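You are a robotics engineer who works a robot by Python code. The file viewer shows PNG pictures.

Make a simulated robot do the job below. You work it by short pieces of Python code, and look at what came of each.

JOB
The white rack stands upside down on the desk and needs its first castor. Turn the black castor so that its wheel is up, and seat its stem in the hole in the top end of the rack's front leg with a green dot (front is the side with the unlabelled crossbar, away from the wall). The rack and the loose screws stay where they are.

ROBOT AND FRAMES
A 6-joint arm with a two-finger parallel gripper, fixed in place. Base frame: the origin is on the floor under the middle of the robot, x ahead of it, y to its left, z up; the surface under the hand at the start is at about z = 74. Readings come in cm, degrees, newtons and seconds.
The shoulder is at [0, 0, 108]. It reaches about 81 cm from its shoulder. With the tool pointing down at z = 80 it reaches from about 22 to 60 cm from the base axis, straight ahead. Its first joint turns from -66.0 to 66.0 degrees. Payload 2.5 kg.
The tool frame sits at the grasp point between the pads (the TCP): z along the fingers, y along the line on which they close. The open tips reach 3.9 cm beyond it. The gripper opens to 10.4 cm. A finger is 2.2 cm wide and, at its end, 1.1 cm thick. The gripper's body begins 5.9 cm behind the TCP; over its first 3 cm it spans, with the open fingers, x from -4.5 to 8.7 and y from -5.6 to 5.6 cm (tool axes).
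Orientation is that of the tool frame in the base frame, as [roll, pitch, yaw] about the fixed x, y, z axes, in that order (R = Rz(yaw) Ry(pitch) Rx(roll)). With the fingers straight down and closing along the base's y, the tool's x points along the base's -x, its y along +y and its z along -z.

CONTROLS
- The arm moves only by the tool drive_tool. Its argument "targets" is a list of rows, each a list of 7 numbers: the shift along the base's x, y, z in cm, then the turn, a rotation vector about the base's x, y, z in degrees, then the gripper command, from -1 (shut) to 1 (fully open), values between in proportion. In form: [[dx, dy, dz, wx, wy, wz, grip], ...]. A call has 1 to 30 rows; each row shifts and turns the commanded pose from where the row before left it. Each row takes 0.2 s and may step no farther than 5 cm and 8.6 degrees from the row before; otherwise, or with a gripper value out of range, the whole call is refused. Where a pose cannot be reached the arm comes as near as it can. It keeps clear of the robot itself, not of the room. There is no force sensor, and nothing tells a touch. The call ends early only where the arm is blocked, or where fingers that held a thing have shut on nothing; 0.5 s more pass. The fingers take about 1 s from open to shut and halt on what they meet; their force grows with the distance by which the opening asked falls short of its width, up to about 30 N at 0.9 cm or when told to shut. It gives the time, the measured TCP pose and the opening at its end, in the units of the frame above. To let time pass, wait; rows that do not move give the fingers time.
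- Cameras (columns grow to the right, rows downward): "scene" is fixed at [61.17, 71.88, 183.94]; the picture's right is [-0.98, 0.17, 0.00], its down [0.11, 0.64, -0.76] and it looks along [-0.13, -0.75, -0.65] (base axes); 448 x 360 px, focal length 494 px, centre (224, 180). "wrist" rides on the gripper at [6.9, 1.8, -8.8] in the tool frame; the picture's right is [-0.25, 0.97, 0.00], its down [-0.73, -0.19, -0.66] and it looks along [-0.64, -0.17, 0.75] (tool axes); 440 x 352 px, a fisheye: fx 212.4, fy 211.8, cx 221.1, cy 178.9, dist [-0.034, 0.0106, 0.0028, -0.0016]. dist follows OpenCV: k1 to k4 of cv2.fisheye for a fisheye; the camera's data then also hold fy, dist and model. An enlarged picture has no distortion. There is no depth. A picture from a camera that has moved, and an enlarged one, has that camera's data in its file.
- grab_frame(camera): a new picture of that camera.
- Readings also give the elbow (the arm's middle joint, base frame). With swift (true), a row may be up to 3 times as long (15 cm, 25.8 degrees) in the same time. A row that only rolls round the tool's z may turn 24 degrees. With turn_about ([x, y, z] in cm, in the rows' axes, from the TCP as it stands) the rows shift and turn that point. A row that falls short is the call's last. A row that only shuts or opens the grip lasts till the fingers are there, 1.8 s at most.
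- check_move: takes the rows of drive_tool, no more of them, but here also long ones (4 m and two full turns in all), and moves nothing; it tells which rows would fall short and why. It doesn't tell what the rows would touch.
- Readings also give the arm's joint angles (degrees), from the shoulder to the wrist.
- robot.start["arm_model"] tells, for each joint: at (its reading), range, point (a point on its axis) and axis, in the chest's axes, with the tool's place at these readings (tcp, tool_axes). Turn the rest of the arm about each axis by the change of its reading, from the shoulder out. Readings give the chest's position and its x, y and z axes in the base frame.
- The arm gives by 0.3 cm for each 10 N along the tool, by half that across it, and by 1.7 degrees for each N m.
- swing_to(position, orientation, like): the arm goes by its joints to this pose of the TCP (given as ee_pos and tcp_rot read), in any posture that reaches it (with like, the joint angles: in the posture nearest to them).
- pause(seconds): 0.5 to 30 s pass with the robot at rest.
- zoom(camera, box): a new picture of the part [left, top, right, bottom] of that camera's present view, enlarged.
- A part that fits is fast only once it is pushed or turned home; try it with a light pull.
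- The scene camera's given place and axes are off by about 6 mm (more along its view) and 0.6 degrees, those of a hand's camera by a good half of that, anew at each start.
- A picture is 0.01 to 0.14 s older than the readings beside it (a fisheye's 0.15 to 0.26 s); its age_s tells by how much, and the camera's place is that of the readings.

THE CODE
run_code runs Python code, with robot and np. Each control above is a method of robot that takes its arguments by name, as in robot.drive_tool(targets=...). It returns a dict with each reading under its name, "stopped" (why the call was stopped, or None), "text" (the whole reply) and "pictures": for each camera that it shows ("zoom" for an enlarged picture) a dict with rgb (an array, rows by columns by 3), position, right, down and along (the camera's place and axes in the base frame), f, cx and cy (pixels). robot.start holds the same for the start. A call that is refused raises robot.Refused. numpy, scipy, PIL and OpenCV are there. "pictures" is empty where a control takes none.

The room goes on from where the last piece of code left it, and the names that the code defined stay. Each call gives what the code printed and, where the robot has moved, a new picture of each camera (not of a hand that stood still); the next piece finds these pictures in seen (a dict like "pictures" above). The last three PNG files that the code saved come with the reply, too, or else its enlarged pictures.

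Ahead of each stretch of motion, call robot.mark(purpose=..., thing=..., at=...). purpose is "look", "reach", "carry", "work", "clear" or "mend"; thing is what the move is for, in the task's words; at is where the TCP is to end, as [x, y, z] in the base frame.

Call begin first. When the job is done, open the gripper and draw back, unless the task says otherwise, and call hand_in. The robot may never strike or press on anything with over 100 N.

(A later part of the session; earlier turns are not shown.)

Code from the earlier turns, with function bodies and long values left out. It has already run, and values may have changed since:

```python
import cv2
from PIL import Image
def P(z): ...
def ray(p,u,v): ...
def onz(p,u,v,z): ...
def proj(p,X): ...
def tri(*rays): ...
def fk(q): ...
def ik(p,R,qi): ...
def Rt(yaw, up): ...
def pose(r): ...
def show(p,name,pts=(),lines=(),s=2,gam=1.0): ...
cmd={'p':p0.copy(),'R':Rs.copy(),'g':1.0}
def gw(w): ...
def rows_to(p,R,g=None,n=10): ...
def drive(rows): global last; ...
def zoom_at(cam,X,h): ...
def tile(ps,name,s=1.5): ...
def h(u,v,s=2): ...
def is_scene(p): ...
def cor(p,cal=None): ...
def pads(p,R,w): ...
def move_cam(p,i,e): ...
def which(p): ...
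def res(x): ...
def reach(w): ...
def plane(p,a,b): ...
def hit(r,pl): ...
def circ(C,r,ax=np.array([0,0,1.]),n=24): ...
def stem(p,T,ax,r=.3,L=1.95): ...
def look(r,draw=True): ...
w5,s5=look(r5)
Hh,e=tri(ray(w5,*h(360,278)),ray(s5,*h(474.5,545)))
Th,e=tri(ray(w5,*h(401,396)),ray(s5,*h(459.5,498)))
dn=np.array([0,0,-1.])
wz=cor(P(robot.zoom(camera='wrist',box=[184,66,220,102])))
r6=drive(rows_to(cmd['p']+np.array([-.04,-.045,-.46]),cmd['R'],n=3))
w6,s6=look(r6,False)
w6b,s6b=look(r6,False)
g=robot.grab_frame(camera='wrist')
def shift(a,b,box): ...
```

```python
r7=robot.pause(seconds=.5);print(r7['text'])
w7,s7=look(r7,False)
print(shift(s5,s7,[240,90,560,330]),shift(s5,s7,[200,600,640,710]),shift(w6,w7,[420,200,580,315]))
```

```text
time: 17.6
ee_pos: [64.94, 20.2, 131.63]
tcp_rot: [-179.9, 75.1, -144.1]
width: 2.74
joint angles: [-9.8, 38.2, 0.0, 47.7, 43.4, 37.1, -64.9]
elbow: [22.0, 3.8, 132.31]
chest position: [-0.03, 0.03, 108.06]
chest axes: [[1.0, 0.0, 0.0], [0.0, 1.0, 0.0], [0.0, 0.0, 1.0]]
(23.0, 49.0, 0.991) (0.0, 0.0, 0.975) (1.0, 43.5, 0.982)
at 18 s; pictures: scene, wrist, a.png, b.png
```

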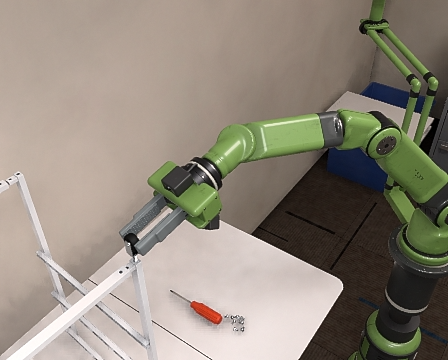

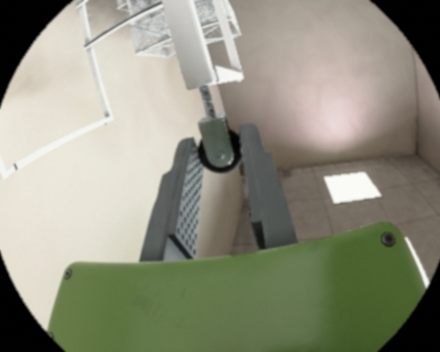

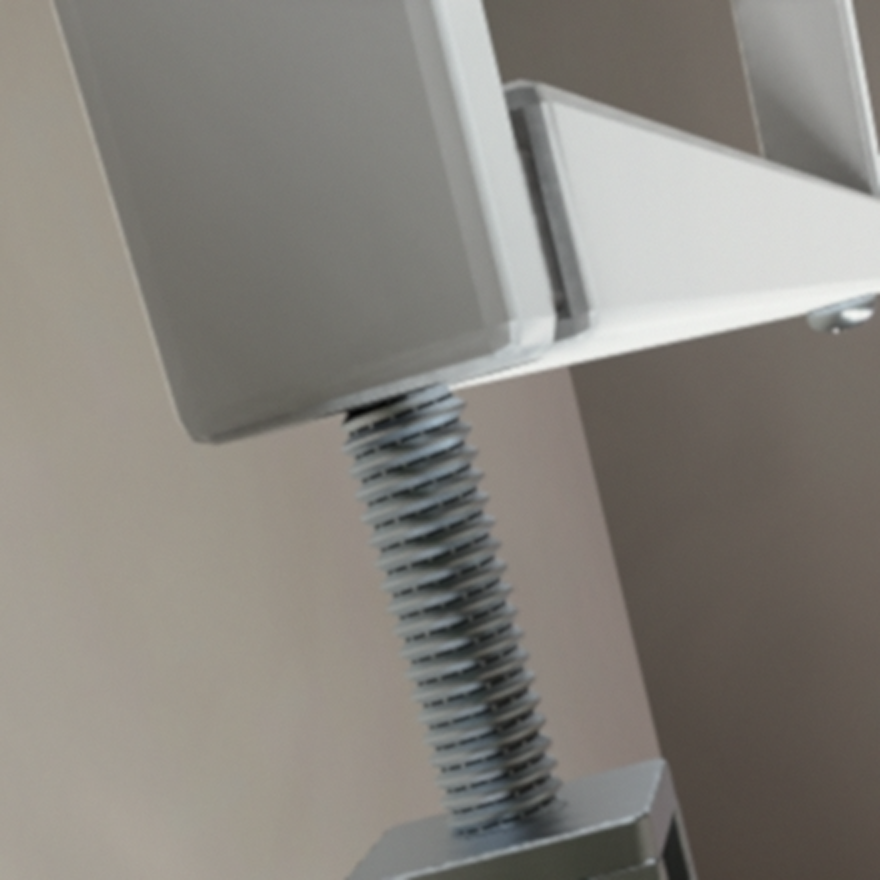

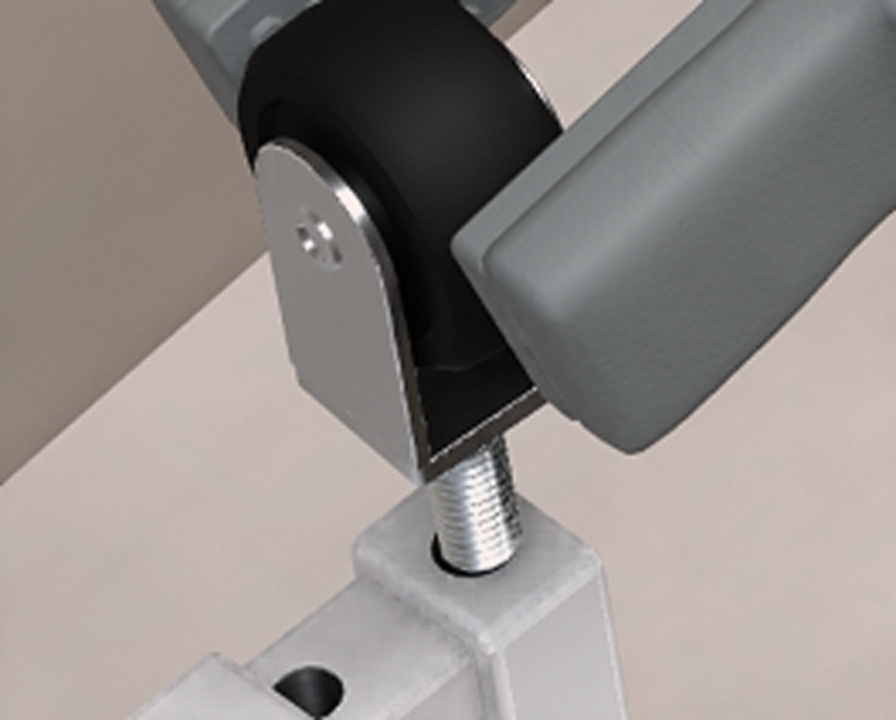

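```python
robot.mark(purpose='work',thing="seat the castor's stem in the hole of the front leg",at=[64.95,20.12,129.6])
r8=drive([[.055,-.055,0,0,0,0,-1],[0,0,0,0,0,0,-1],[0,0,0,0,0,0,-1]])
w8,s8=look(r8,False)
print(shift(s7,s8,[260,140,580,380]),shift(s5,s8,[200,600,640,710]),shift(w7,w8,[420,240,590,360]))
```

```text
time: 18.2
ee_pos: [64.94, 20.2, 131.62]
tcp_rot: [-179.9, 75.1, -144.1]
width: 2.74
joint angles: [-9.8, 38.2, 0.0, 47.7, 43.4, 37.1, -64.9]
elbow: [22.0, 3.8, 132.31]
joints allow a turn about the tool's z of: [230.0, -100.0]
chest position: [-0.03, 0.03, 108.06]
chest axes: [[1.0, 0.0, 0.0], [0.0, 1.0, 0.0], [0.0, 0.0, 1.0]]
cmd [ 64.943  20.107 131.628] [-180.   75. -144.]
(-0.5, 0.0, 0.999) (0.0, 0.0, 0.975) (0.0, -2.5, 0.999)
at 18 s; pictures: scene, wrist, a.png, b.png
```

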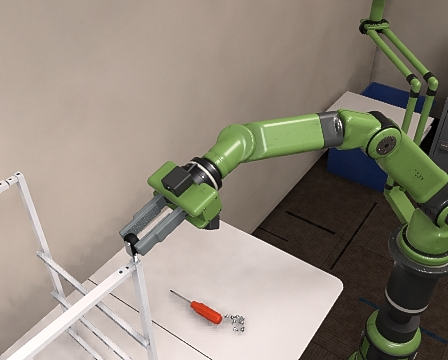

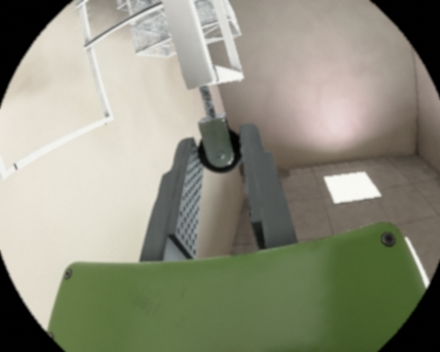

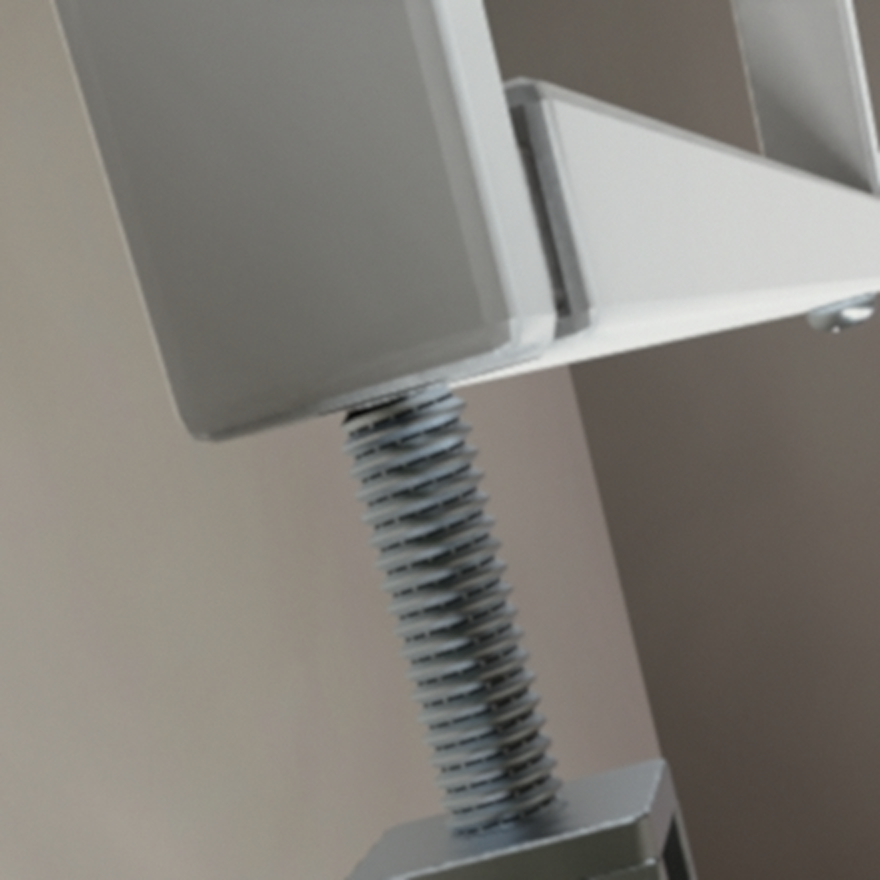

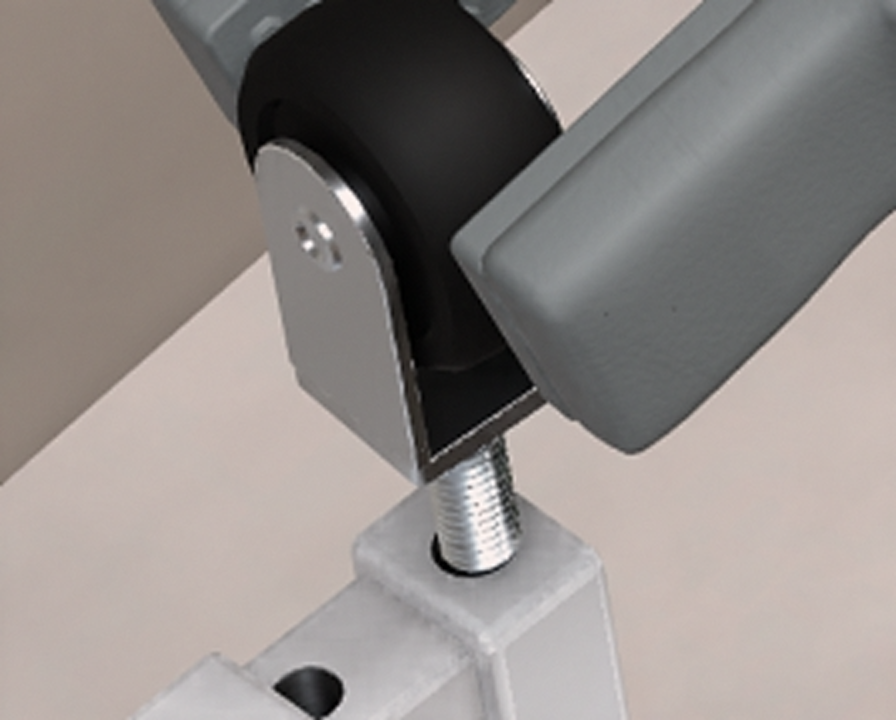

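```python
r9=drive([[.045,-.07,0,0,0,0,-1],[0,0,0,0,0,0,-1],[0,0,0,0,0,0,-1],[0,0,0,0,0,0,-1]])
w9,s9=look(r9,False)
print(shift(s7,s9,[260,140,580,380]),shift(s5,s9,[200,600,640,710]),shift(w7,w9,[420,240,590,360]))
```

```text
time: 19.1
ee_pos: [65.02, 20.0, 131.63]
tcp_rot: [-179.9, 75.1, -144.1]
width: 2.74
joint angles: [-9.6, 38.4, 0.0, 47.3, 43.2, 37.4, -64.9]
elbow: [22.14, 4.04, 132.04]
joints allow a turn about the tool's z of: [230.0, -100.0]
chest position: [-0.03, 0.03, 108.06]
chest axes: [[1.0, 0.0, 0.0], [0.0, 1.0, 0.0], [0.0, 0.0, 1.0]]
cmd [ 64.988  20.037 131.628] [-180.   75. -144.]
(-16.0, -14.0, 0.995) (0.0, 0.0, 0.989) (34.5, -18.5, 0.979)
at 19 s; pictures: scene, wrist, a.png, b.png
```

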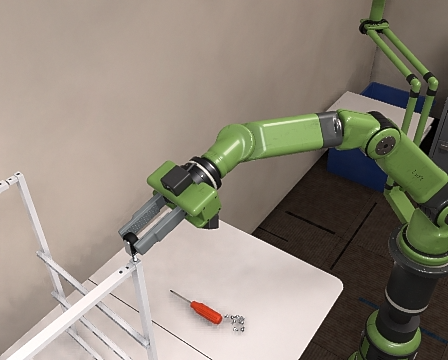

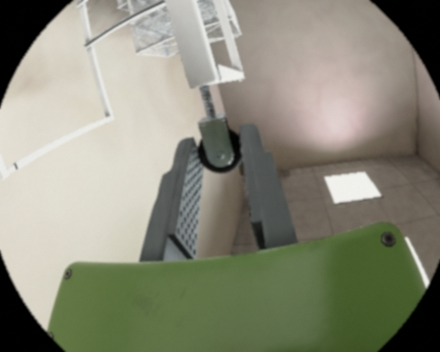

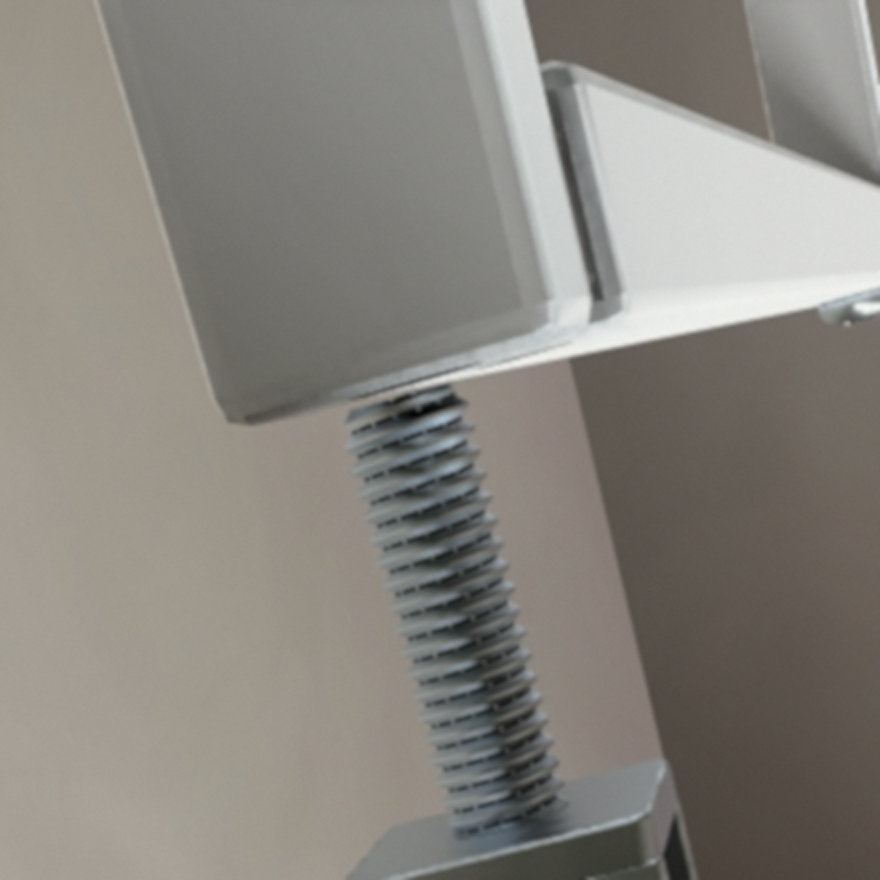

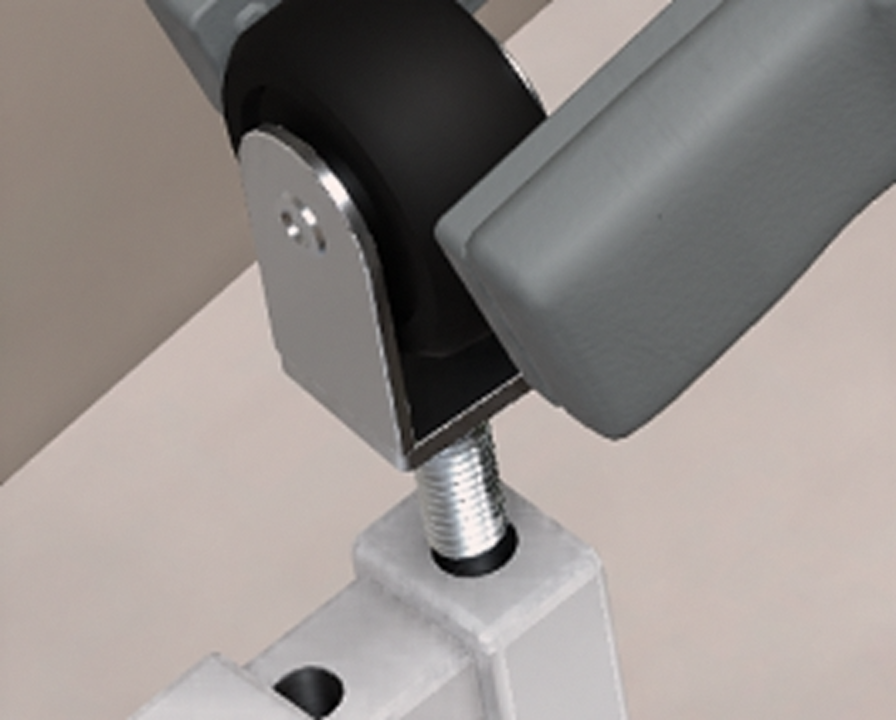

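```python
Z=[0,0,0,0,0,0,-1]
r10=drive([[-.052,.072,-.07,0,0,0,-1],[0,0,-.14,0,0,0,-1],[0,0,-.2,0,0,0,-1],Z,Z])
w10,s10=look(r10,False)
print(shift(s7,s10,[260,140,580,380]),shift(s5,s10,[200,600,640,710]),shift(w7,w10,[420,240,590,360]),shift(w7,w10,[380,700,690,860]))
```

```text
time: 20.2
ee_pos: [64.91, 20.16, 131.41]
tcp_rot: [-179.8, 75.3, -144.1]
width: 2.74
joint angles: [-9.8, 38.1, 0.0, 48.5, 44.9, 36.5, -66.2]
elbow: [22.13, 3.66, 132.24]
joints allow a turn about the tool's z of: [240.0, -100.0]
chest position: [-0.03, 0.03, 108.06]
chest axes: [[1.0, 0.0, 0.0], [0.0, 1.0, 0.0], [0.0, 0.0, 1.0]]
cmd [ 64.936  20.109 131.218] [-180.   75. -144.]
(-3.5, 19.5, 0.997) (-5.0, 4.0, 0.895) (20.0, 29.0, 0.89) (-0.5, 0.0, 0.997)
at 20 s; pictures: scene, wrist, a.png, b.png
```

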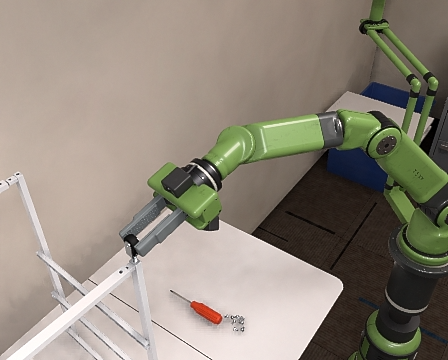

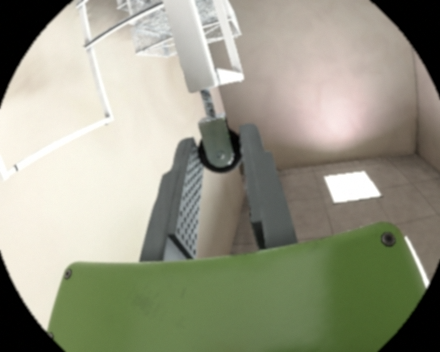

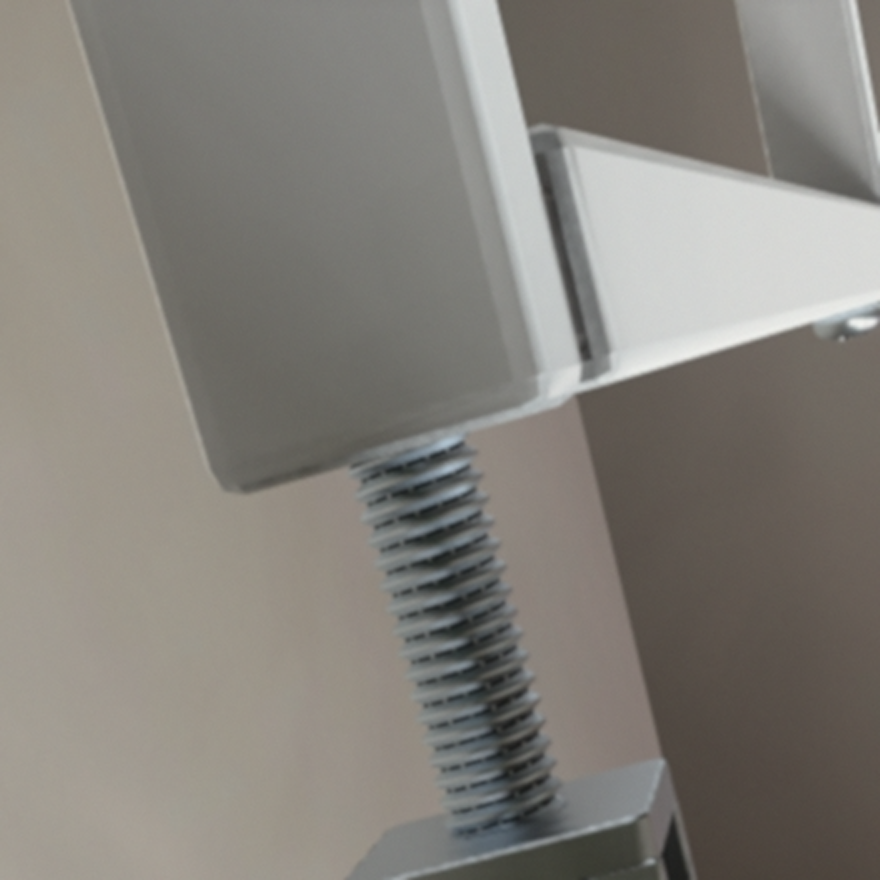

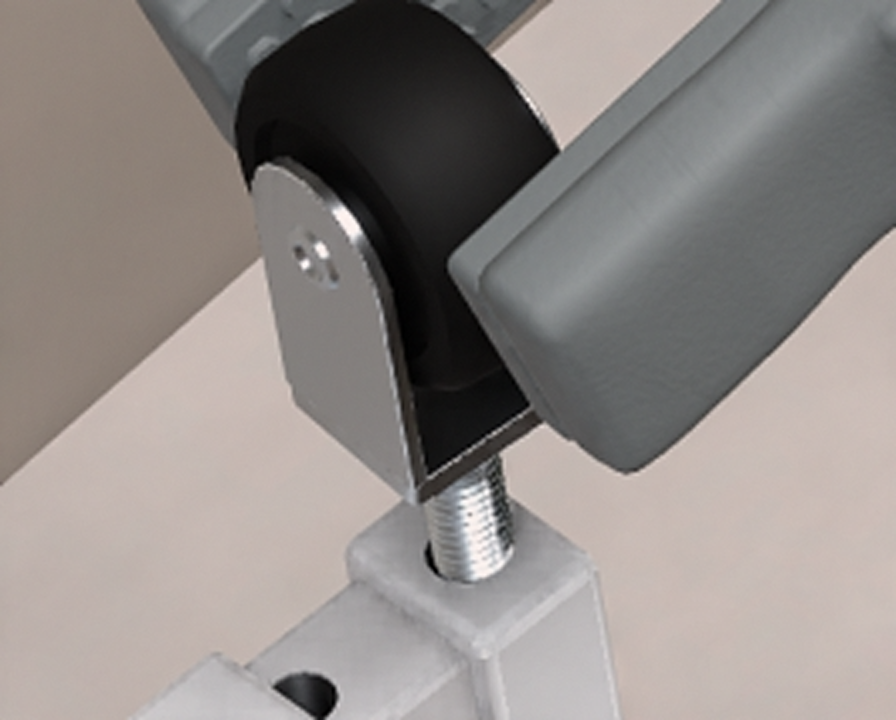

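```python
r11=drive([[.02,.0,-.15,0,0,0,-1],[0,0,-.15,0,0,0,-1],Z,Z])
w11,s11=look(r11,False)
print(shift(s7,s11,[260,140,580,380]),shift(s5,s11,[440,600,640,700]),shift(w10,w11,[180,400,330,510]),shift(w7,w11,[380,700,690,860]))
```

```text
time: 21.1
ee_pos: [64.88, 20.16, 131.4]
tcp_rot: [-179.5, 75.7, -143.7]
width: 2.74
joint angles: [-9.8, 37.9, 0.0, 49.2, 46.2, 35.9, -67.4]
elbow: [21.72, 3.99, 132.48]
joints allow a turn about the tool's z of: [240.0, -100.0]
chest position: [-0.04, 0.03, 108.06]
chest axes: [[1.0, 0.0, 0.0001], [0.0, 1.0, 0.0], [-0.0001, 0.0, 1.0]]
cmd [ 64.956  20.109 130.918] [-180.   75. -144.]
(0.0, 18.5, 0.994) (-6.0, 7.5, 0.755) (2.0, 1.0, 0.998) (0.5, 0.0, 0.997)
at 21 s; pictures: scene, wrist, a.png, b.png
```

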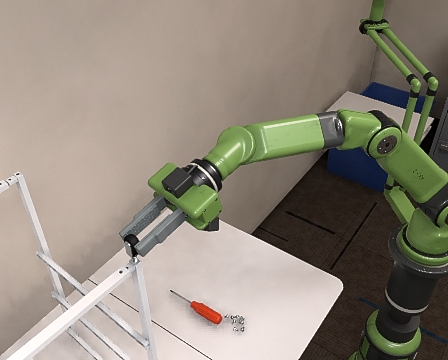

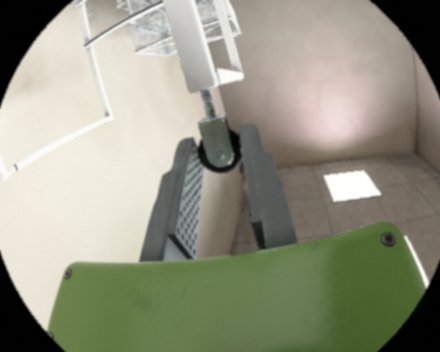

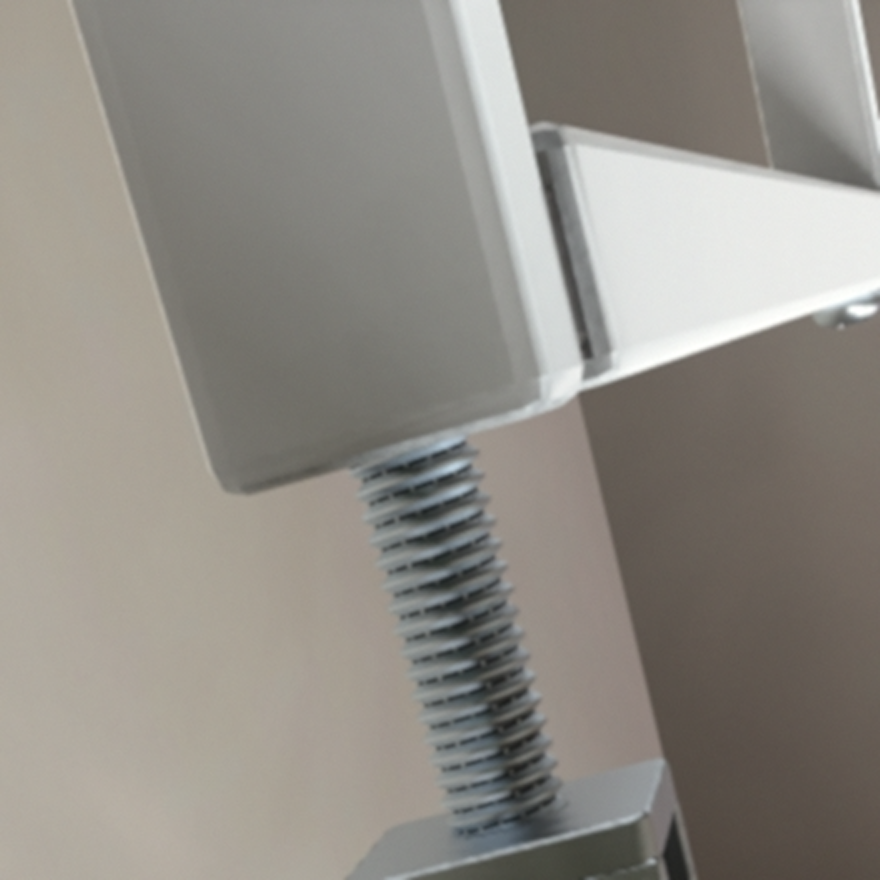

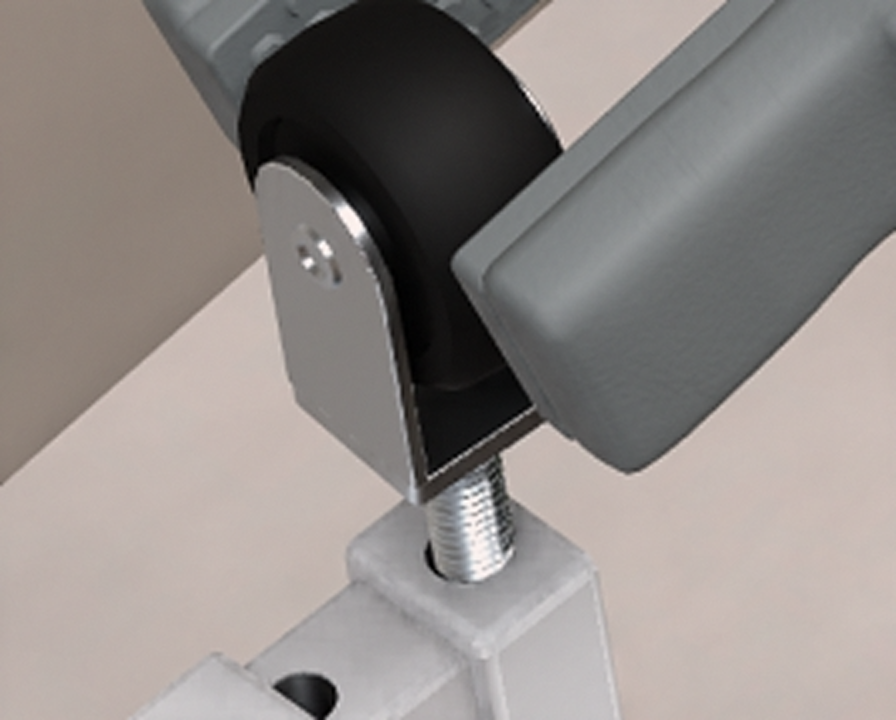

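```python
def crop(p,box,k=6,lo=0,hi=255):
    l,t,r_,b=[v//2 for v in box]
    im=np.clip((np.array(p['rgb']).astype(float)[t:b,l:r_]-lo)/(hi-lo)*255,0,255).astype(np.uint8)
    return cv2.resize(im,None,fx=k,fy=k,interpolation=cv2.INTER_CUBIC)
bx=[330,440,630,720]
ims=[crop(s_,bx,4) for s_ in(s5,s7,s9,s11)]
for im in ims:
    cv2.ellipse(im,(int((474.5-330)*2),int((545-440)*2)),(87,63),-12,0,360,(255,0,0),1,cv2.LINE_AA)
Image.fromarray(np.vstack([np.hstack(ims[:2]),np.hstack(ims[2:])])).save('a.png')
for s_ in(s7,s9,s10,s11): print(shift(s5,s_,[296,655,356,712]),shift(s5,s_,[560,530,620,600]),shift(s5,s_,[340,520,390,590]),shift(s5,s_,[170,640,250,700]))
wz=cor(P(robot.zoom(camera='wrist',box=[186,72,222,108])));show(wz,'b.png')
```

```text
(0.0, 0.0, 0.999) (-143.0, 101.5, 0.758) (0.0, 0.5, 0.953) (-0.5, 0.5, 0.942)
(0.0, 0.0, 0.999) (0.5, 1.0, 0.847) (0.0, 0.5, 0.928) (0.0, 0.0, 0.967)
(-5.5, 4.5, 0.921) (-332.0, -285.5, 0.723) (-6.0, 5.0, 0.888) (0.5, 0.0, 0.928)
(-5.5, 4.5, 0.918) (-155.5, 112.5, 0.729) (-6.0, 5.0, 0.887) (0.5, 0.0, 0.937)
at 21 s; pictures: a.png, b.png
```

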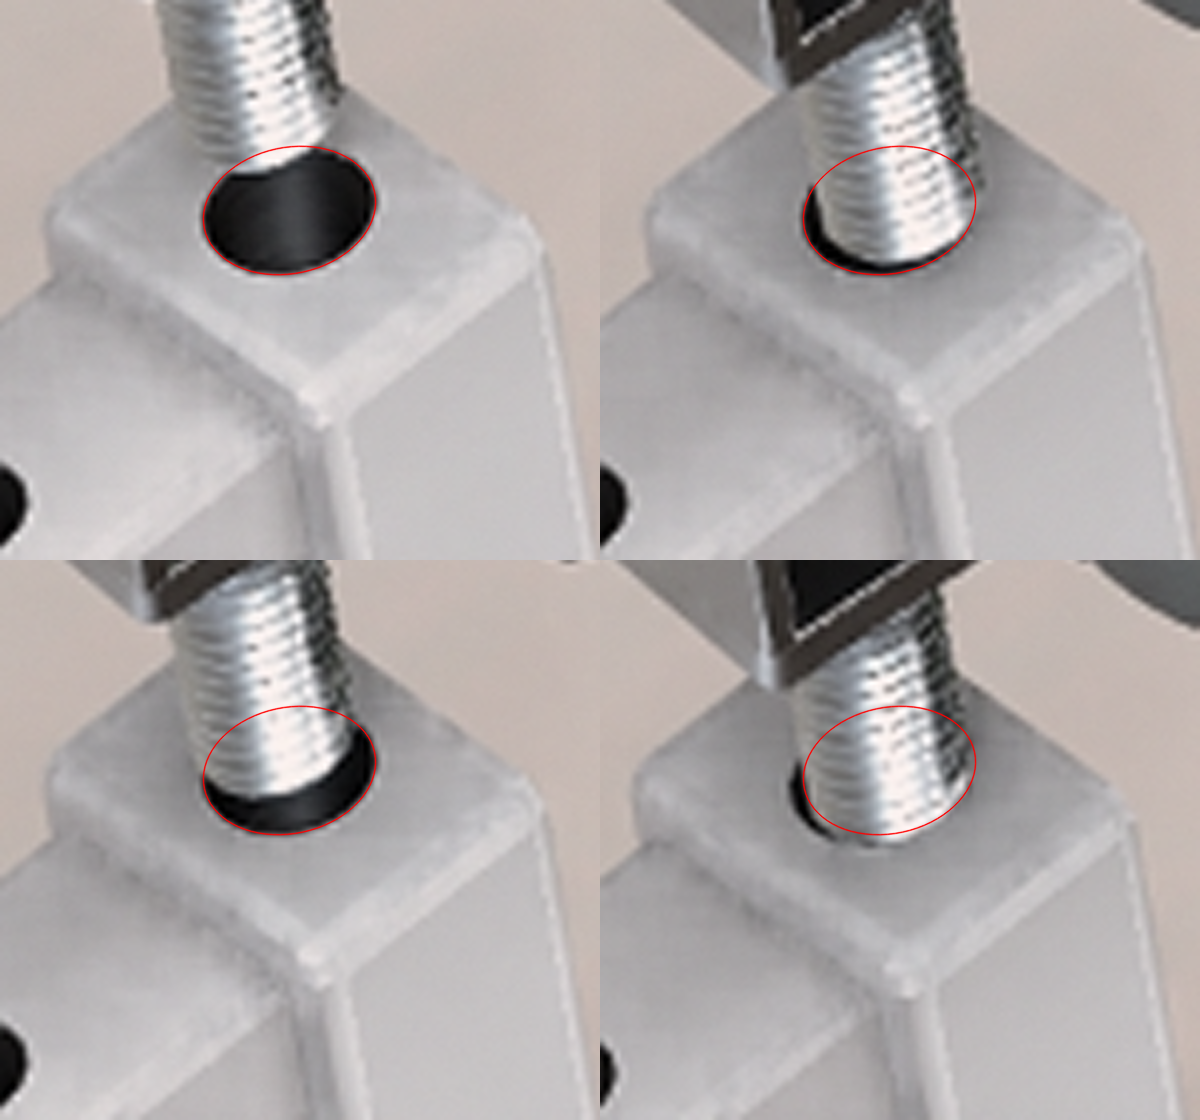

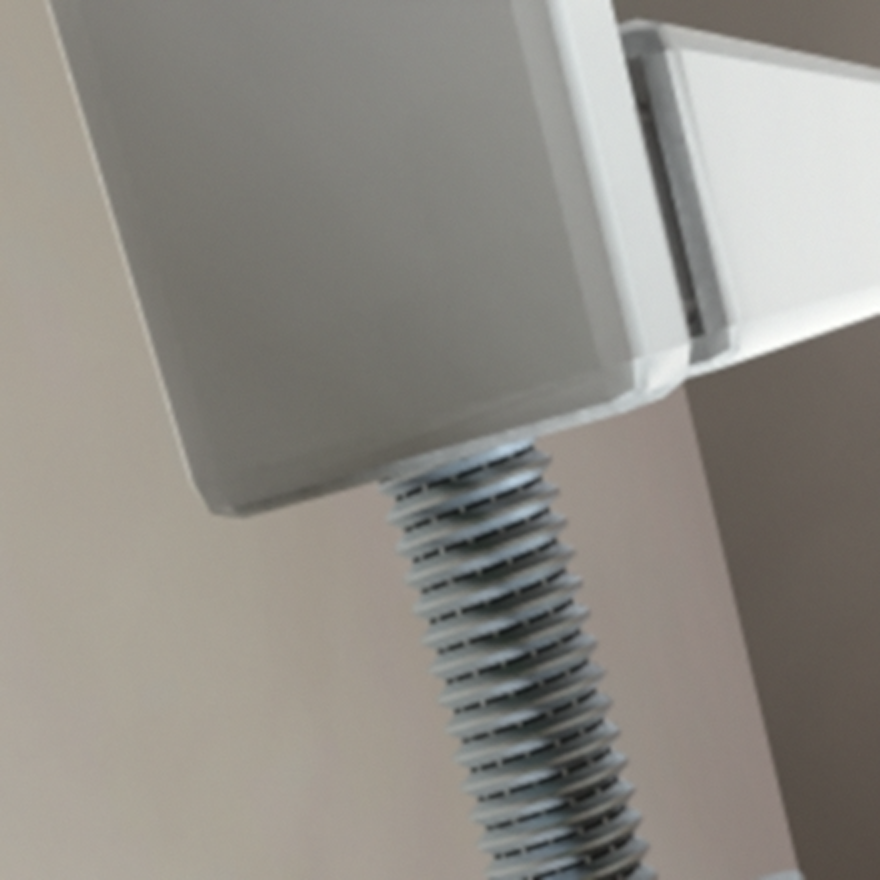

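```python
r12=drive([[0,0,.3,0,0,0,-1],[.012,.025,.22,0,0,0,-1],Z,Z])
w12,s12=look(r12,False)
def rep(w_,s_):
    print('castor',shift(s7,s_,[260,140,580,380]),'leg',shift(s5,s_,[296,655,356,712]),'bar',shift(s5,s_,[170,640,250,700]),'wrist leg',shift(w10,w_,[180,400,330,510]),'in hand',shift(w7,w_,[380,700,690,860]))
rep(w12,s12)
Image.fromarray(np.hstack([crop(s11,bx,4),crop(s12,bx,4)])).save('b.png')
```

```text
time: 22.0
ee_pos: [65.16, 20.1, 131.42]
tcp_rot: [-179.9, 75.1, -144.2]
width: 2.74
joint angles: [-9.7, 38.4, 0.0, 47.8, 43.9, 36.9, -65.5]
elbow: [22.17, 4.09, 131.96]
joints allow a turn about the tool's z of: [230.0, -100.0]
chest position: [-0.03, 0.03, 108.06]
chest axes: [[1.0, 0.0, 0.0], [0.0, 1.0, 0.0], [0.0, 0.0, 1.0]]
cmd [ 64.968  20.134 131.438] [-180.   75. -144.]
castor (-14.0, 19.5, 0.996) leg (-9.5, 7.0, 0.846) bar (1.0, 0.0, 0.917) wrist leg (9.0, -3.5, 0.997) in hand (4.0, -0.5, 0.987)
at 22 s; pictures: scene, wrist, a.png, b.png
```

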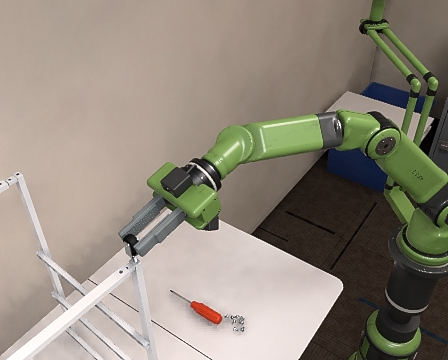

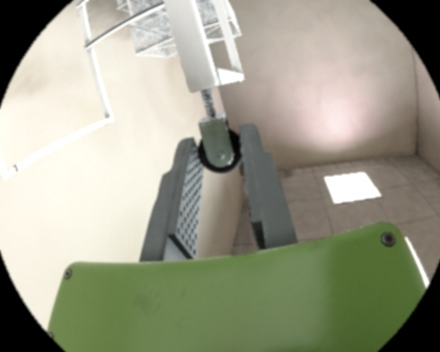

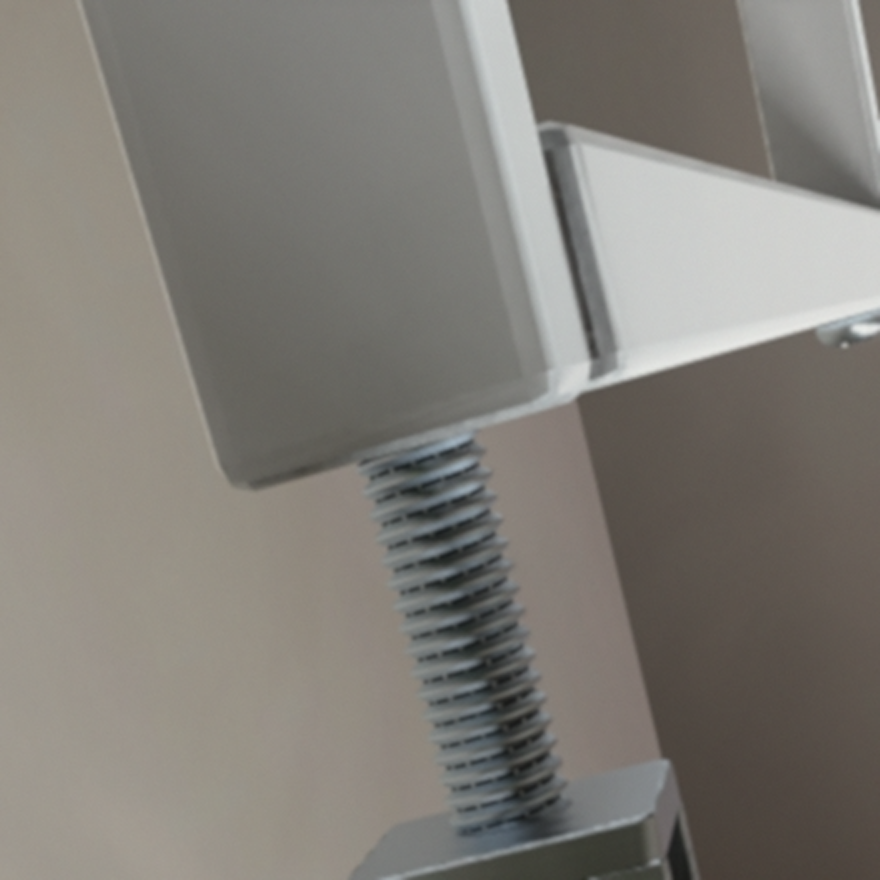

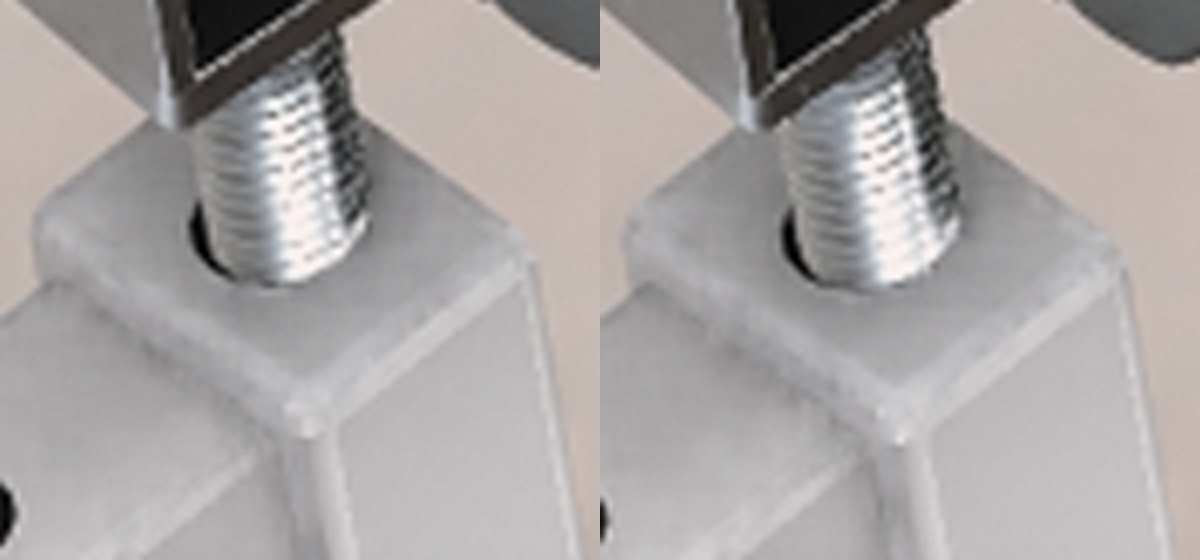

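```python
r13=drive([[0,0.01,.13,0,0,0,-1],Z,Z,Z])
w13,s13=look(r13,False)
rep(w13,s13)
Image.fromarray(np.hstack([crop(s12,bx,4),crop(s13,bx,4)])).save('b.png')
```

```text
time: 22.9
ee_pos: [65.17, 20.1, 131.35]
tcp_rot: [-179.8, 75.1, -144.2]
width: 2.74
joint angles: [-9.7, 38.4, 0.0, 47.5, 43.5, 37.1, -65.1]
elbow: [22.22, 3.48, 132.37]
joints allow a turn about the tool's z of: [230.0, -100.0]
chest position: [-0.03, 0.03, 108.06]
chest axes: [[1.0, 0.0, 0.0], [0.0, 1.0, 0.0], [0.0, 0.0, 1.0]]
cmd [ 64.968  20.144 131.568] [-180.   75. -144.]
castor (-17.5, 10.5, 0.997) leg (-9.0, 7.0, 0.844) bar (1.0, 0.0, 0.918) wrist leg (9.0, -26.0, 0.993) in hand (3.0, -0.5, 0.993)
at 23 s; pictures: scene, wrist, a.png, b.png
```

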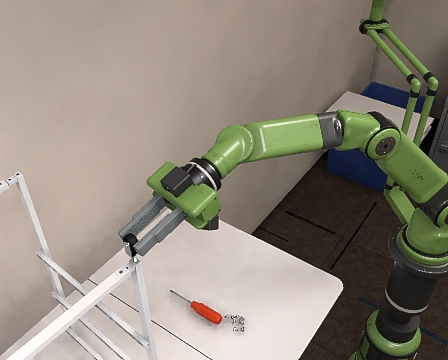

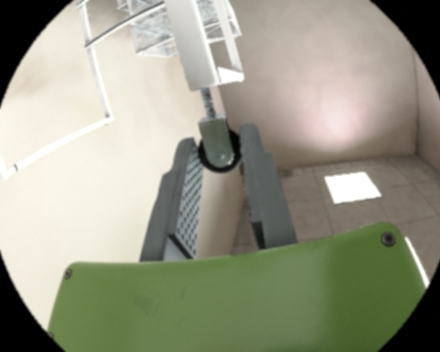

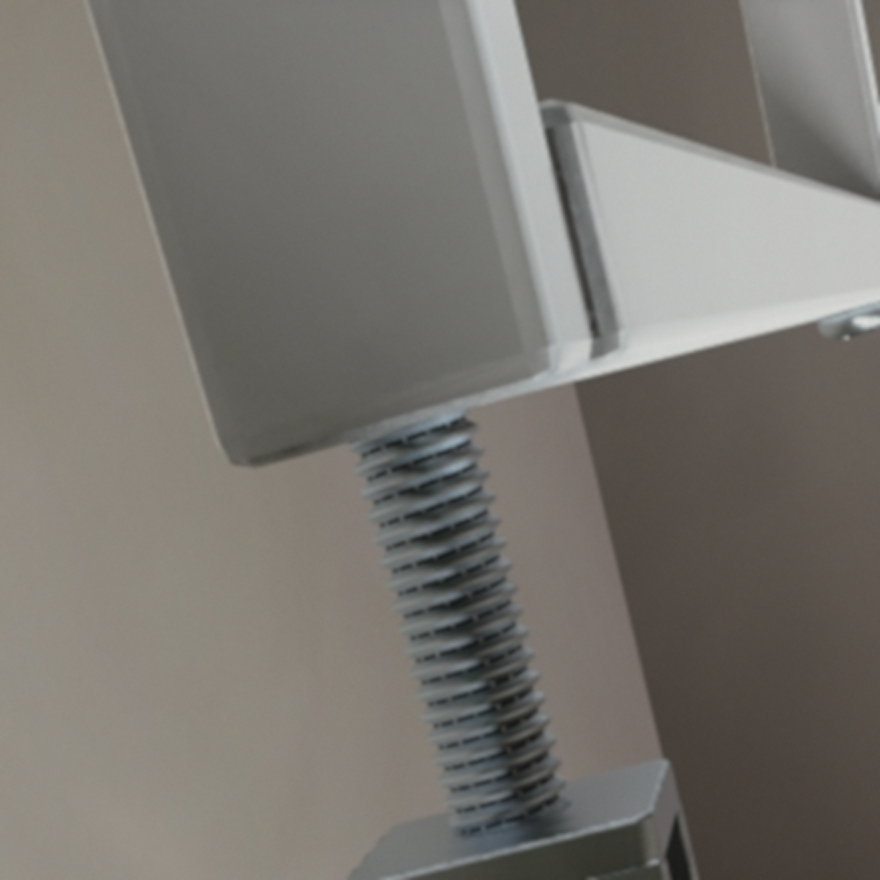

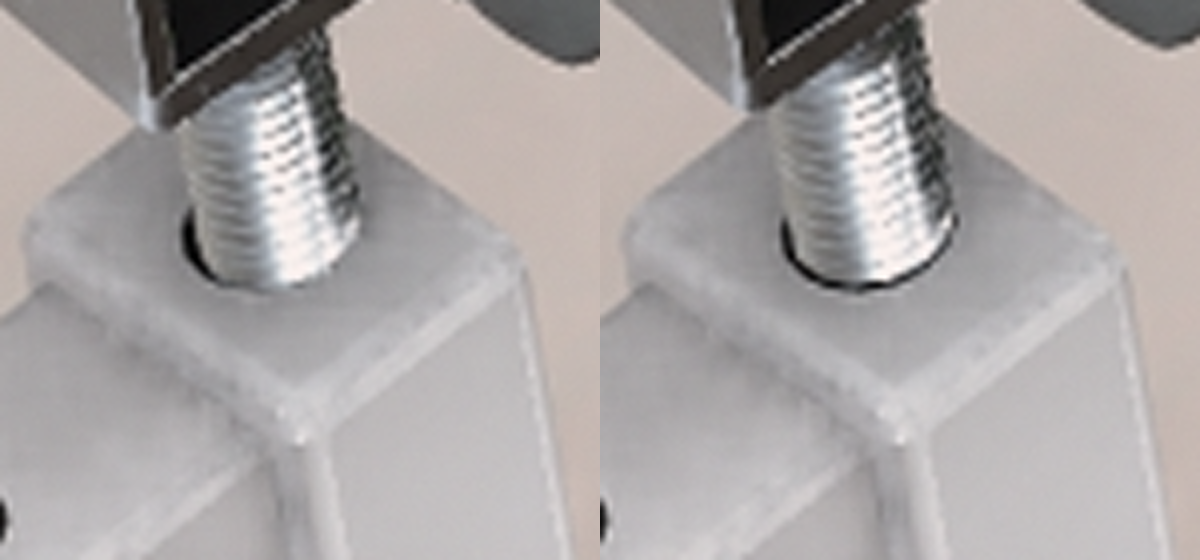

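```python
r14=drive([[.012,0,-.11,0,0,0,-1],[0,0,-.11,0,0,0,-1],[0,0,-.11,0,0,0,-1],Z,Z])
w14,s14=look(r14,False)
rep(w14,s14)
Image.fromarray(np.hstack([crop(s13,bx,4),crop(s14,bx,4)])).save('b.png')
```

```text
time: 24.0
ee_pos: [64.92, 20.08, 131.32]
tcp_rot: [-179.7, 75.4, -144.1]
width: 2.74
joint angles: [-9.8, 38.0, 0.0, 48.7, 45.3, 36.2, -66.6]
elbow: [22.17, 3.66, 132.39]
joints allow a turn about the tool's z of: [240.0, -100.0]
chest position: [-0.03, 0.03, 108.06]
chest axes: [[1.0, 0.0, 0.0], [0.0, 1.0, 0.0], [0.0, 0.0, 1.0]]
cmd [ 64.98   20.144 131.238] [-180.   75. -144.]
castor (-3.0, 20.5, 0.994) leg (-6.0, 5.0, 0.883) bar (1.5, -1.0, 0.913) wrist leg (2.0, 0.0, 0.998) in hand (-3.5, 0.5, 0.985)
at 24 s; pictures: scene, wrist, a.png, b.png
```

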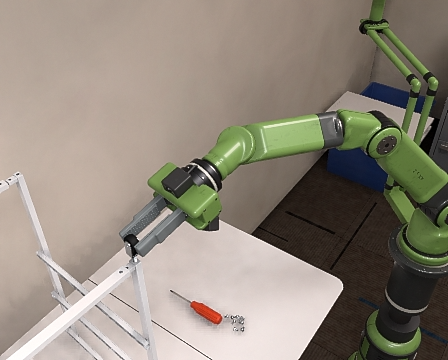

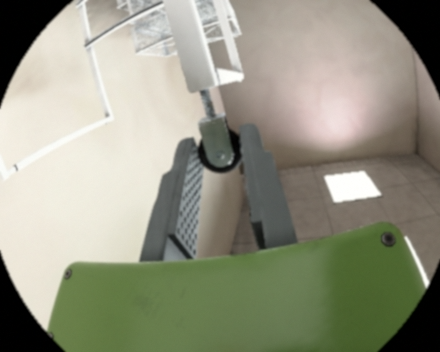

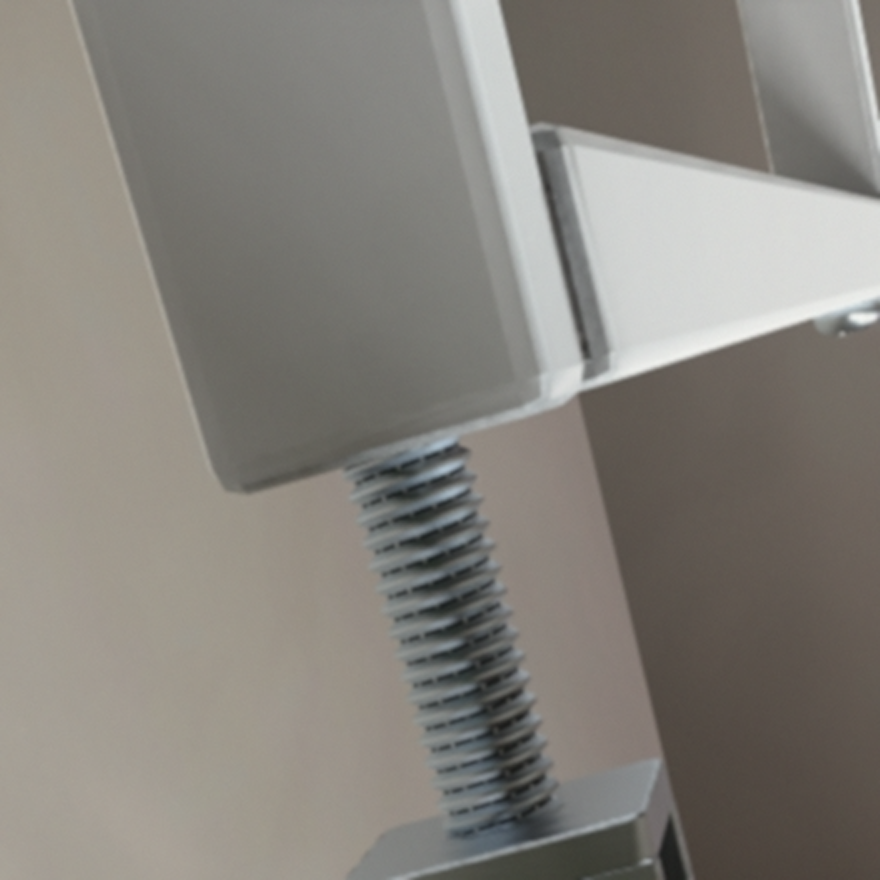

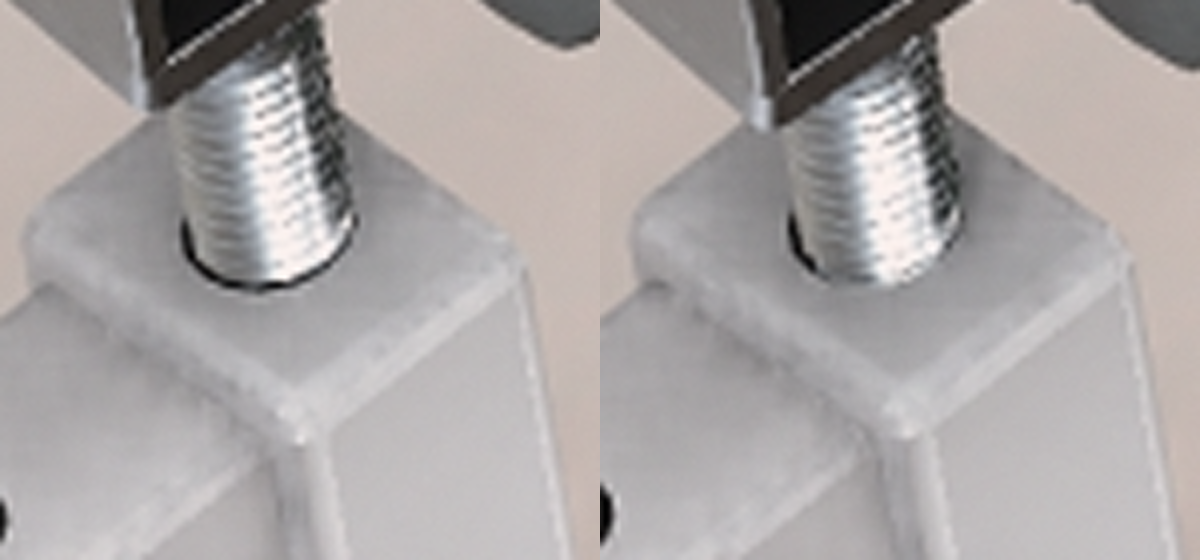

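```python
from scipy.ndimage import map_coordinates, gaussian_filter1d
def rect(p,C,eu,ev,wu,wv,k=300):
    us=np.arange(-wu,wu,1/k);vs=np.arange(wv[1],wv[0],-1/k)
    U,V=np.meshgrid(us,vs);X=C+U[...,None]*eu+V[...,None]*ev-p['position']
    z=X@p['along'];uu=p['cx']+p['f']*(X@p['right'])/z;vv=p['cy']+p['f']*(X@p['down'])/z
    return cv2.remap(np.array(p['rgb']).astype(np.uint8),uu.astype(np.float32),vv.astype(np.float32),cv2.INTER_CUBIC)
up=np.array([0,0,1.])
o,d=ray(w10,*h(409,449));C=o+d*12.5;eu=np.cross(up,d);eu/=np.linalg.norm(eu)
ims=[]
for w_ in(w5,w6,w10,w12,w13,w14):
    q=dict(w10);q['rgb']=w_['rgb'];ims.append(rect(q,C,eu,up,1.0,(-1.1,.6)))
for im in ims:
    for x in(300-96,300,300+96):cv2.line(im,(x,0),(x,im.shape[0]),(255,0,0),1)
Image.fromarray(np.vstack([np.hstack(ims[:3]),np.hstack(ims[3:])])).save('a.png')
ims=[]
for s_ in(s5,s10,s12,s13,s14,s9):
    du,dv,_=shift(s5,s_,[296,655,356,712])
    C2=onz(s5,*h(474.5+du,545+dv),127.05)
    im=rect(s_,C2,np.array([-1.,0,0]),np.array([0,-1.,0]),.6,(-.6,.6),400)
    ims.append(im)
Image.fromarray(np.vstack([np.hstack(ims[:3]),np.hstack(ims[3:])])).save('b.png')
```

```text
at 24 s; pictures: a.png, b.png
```

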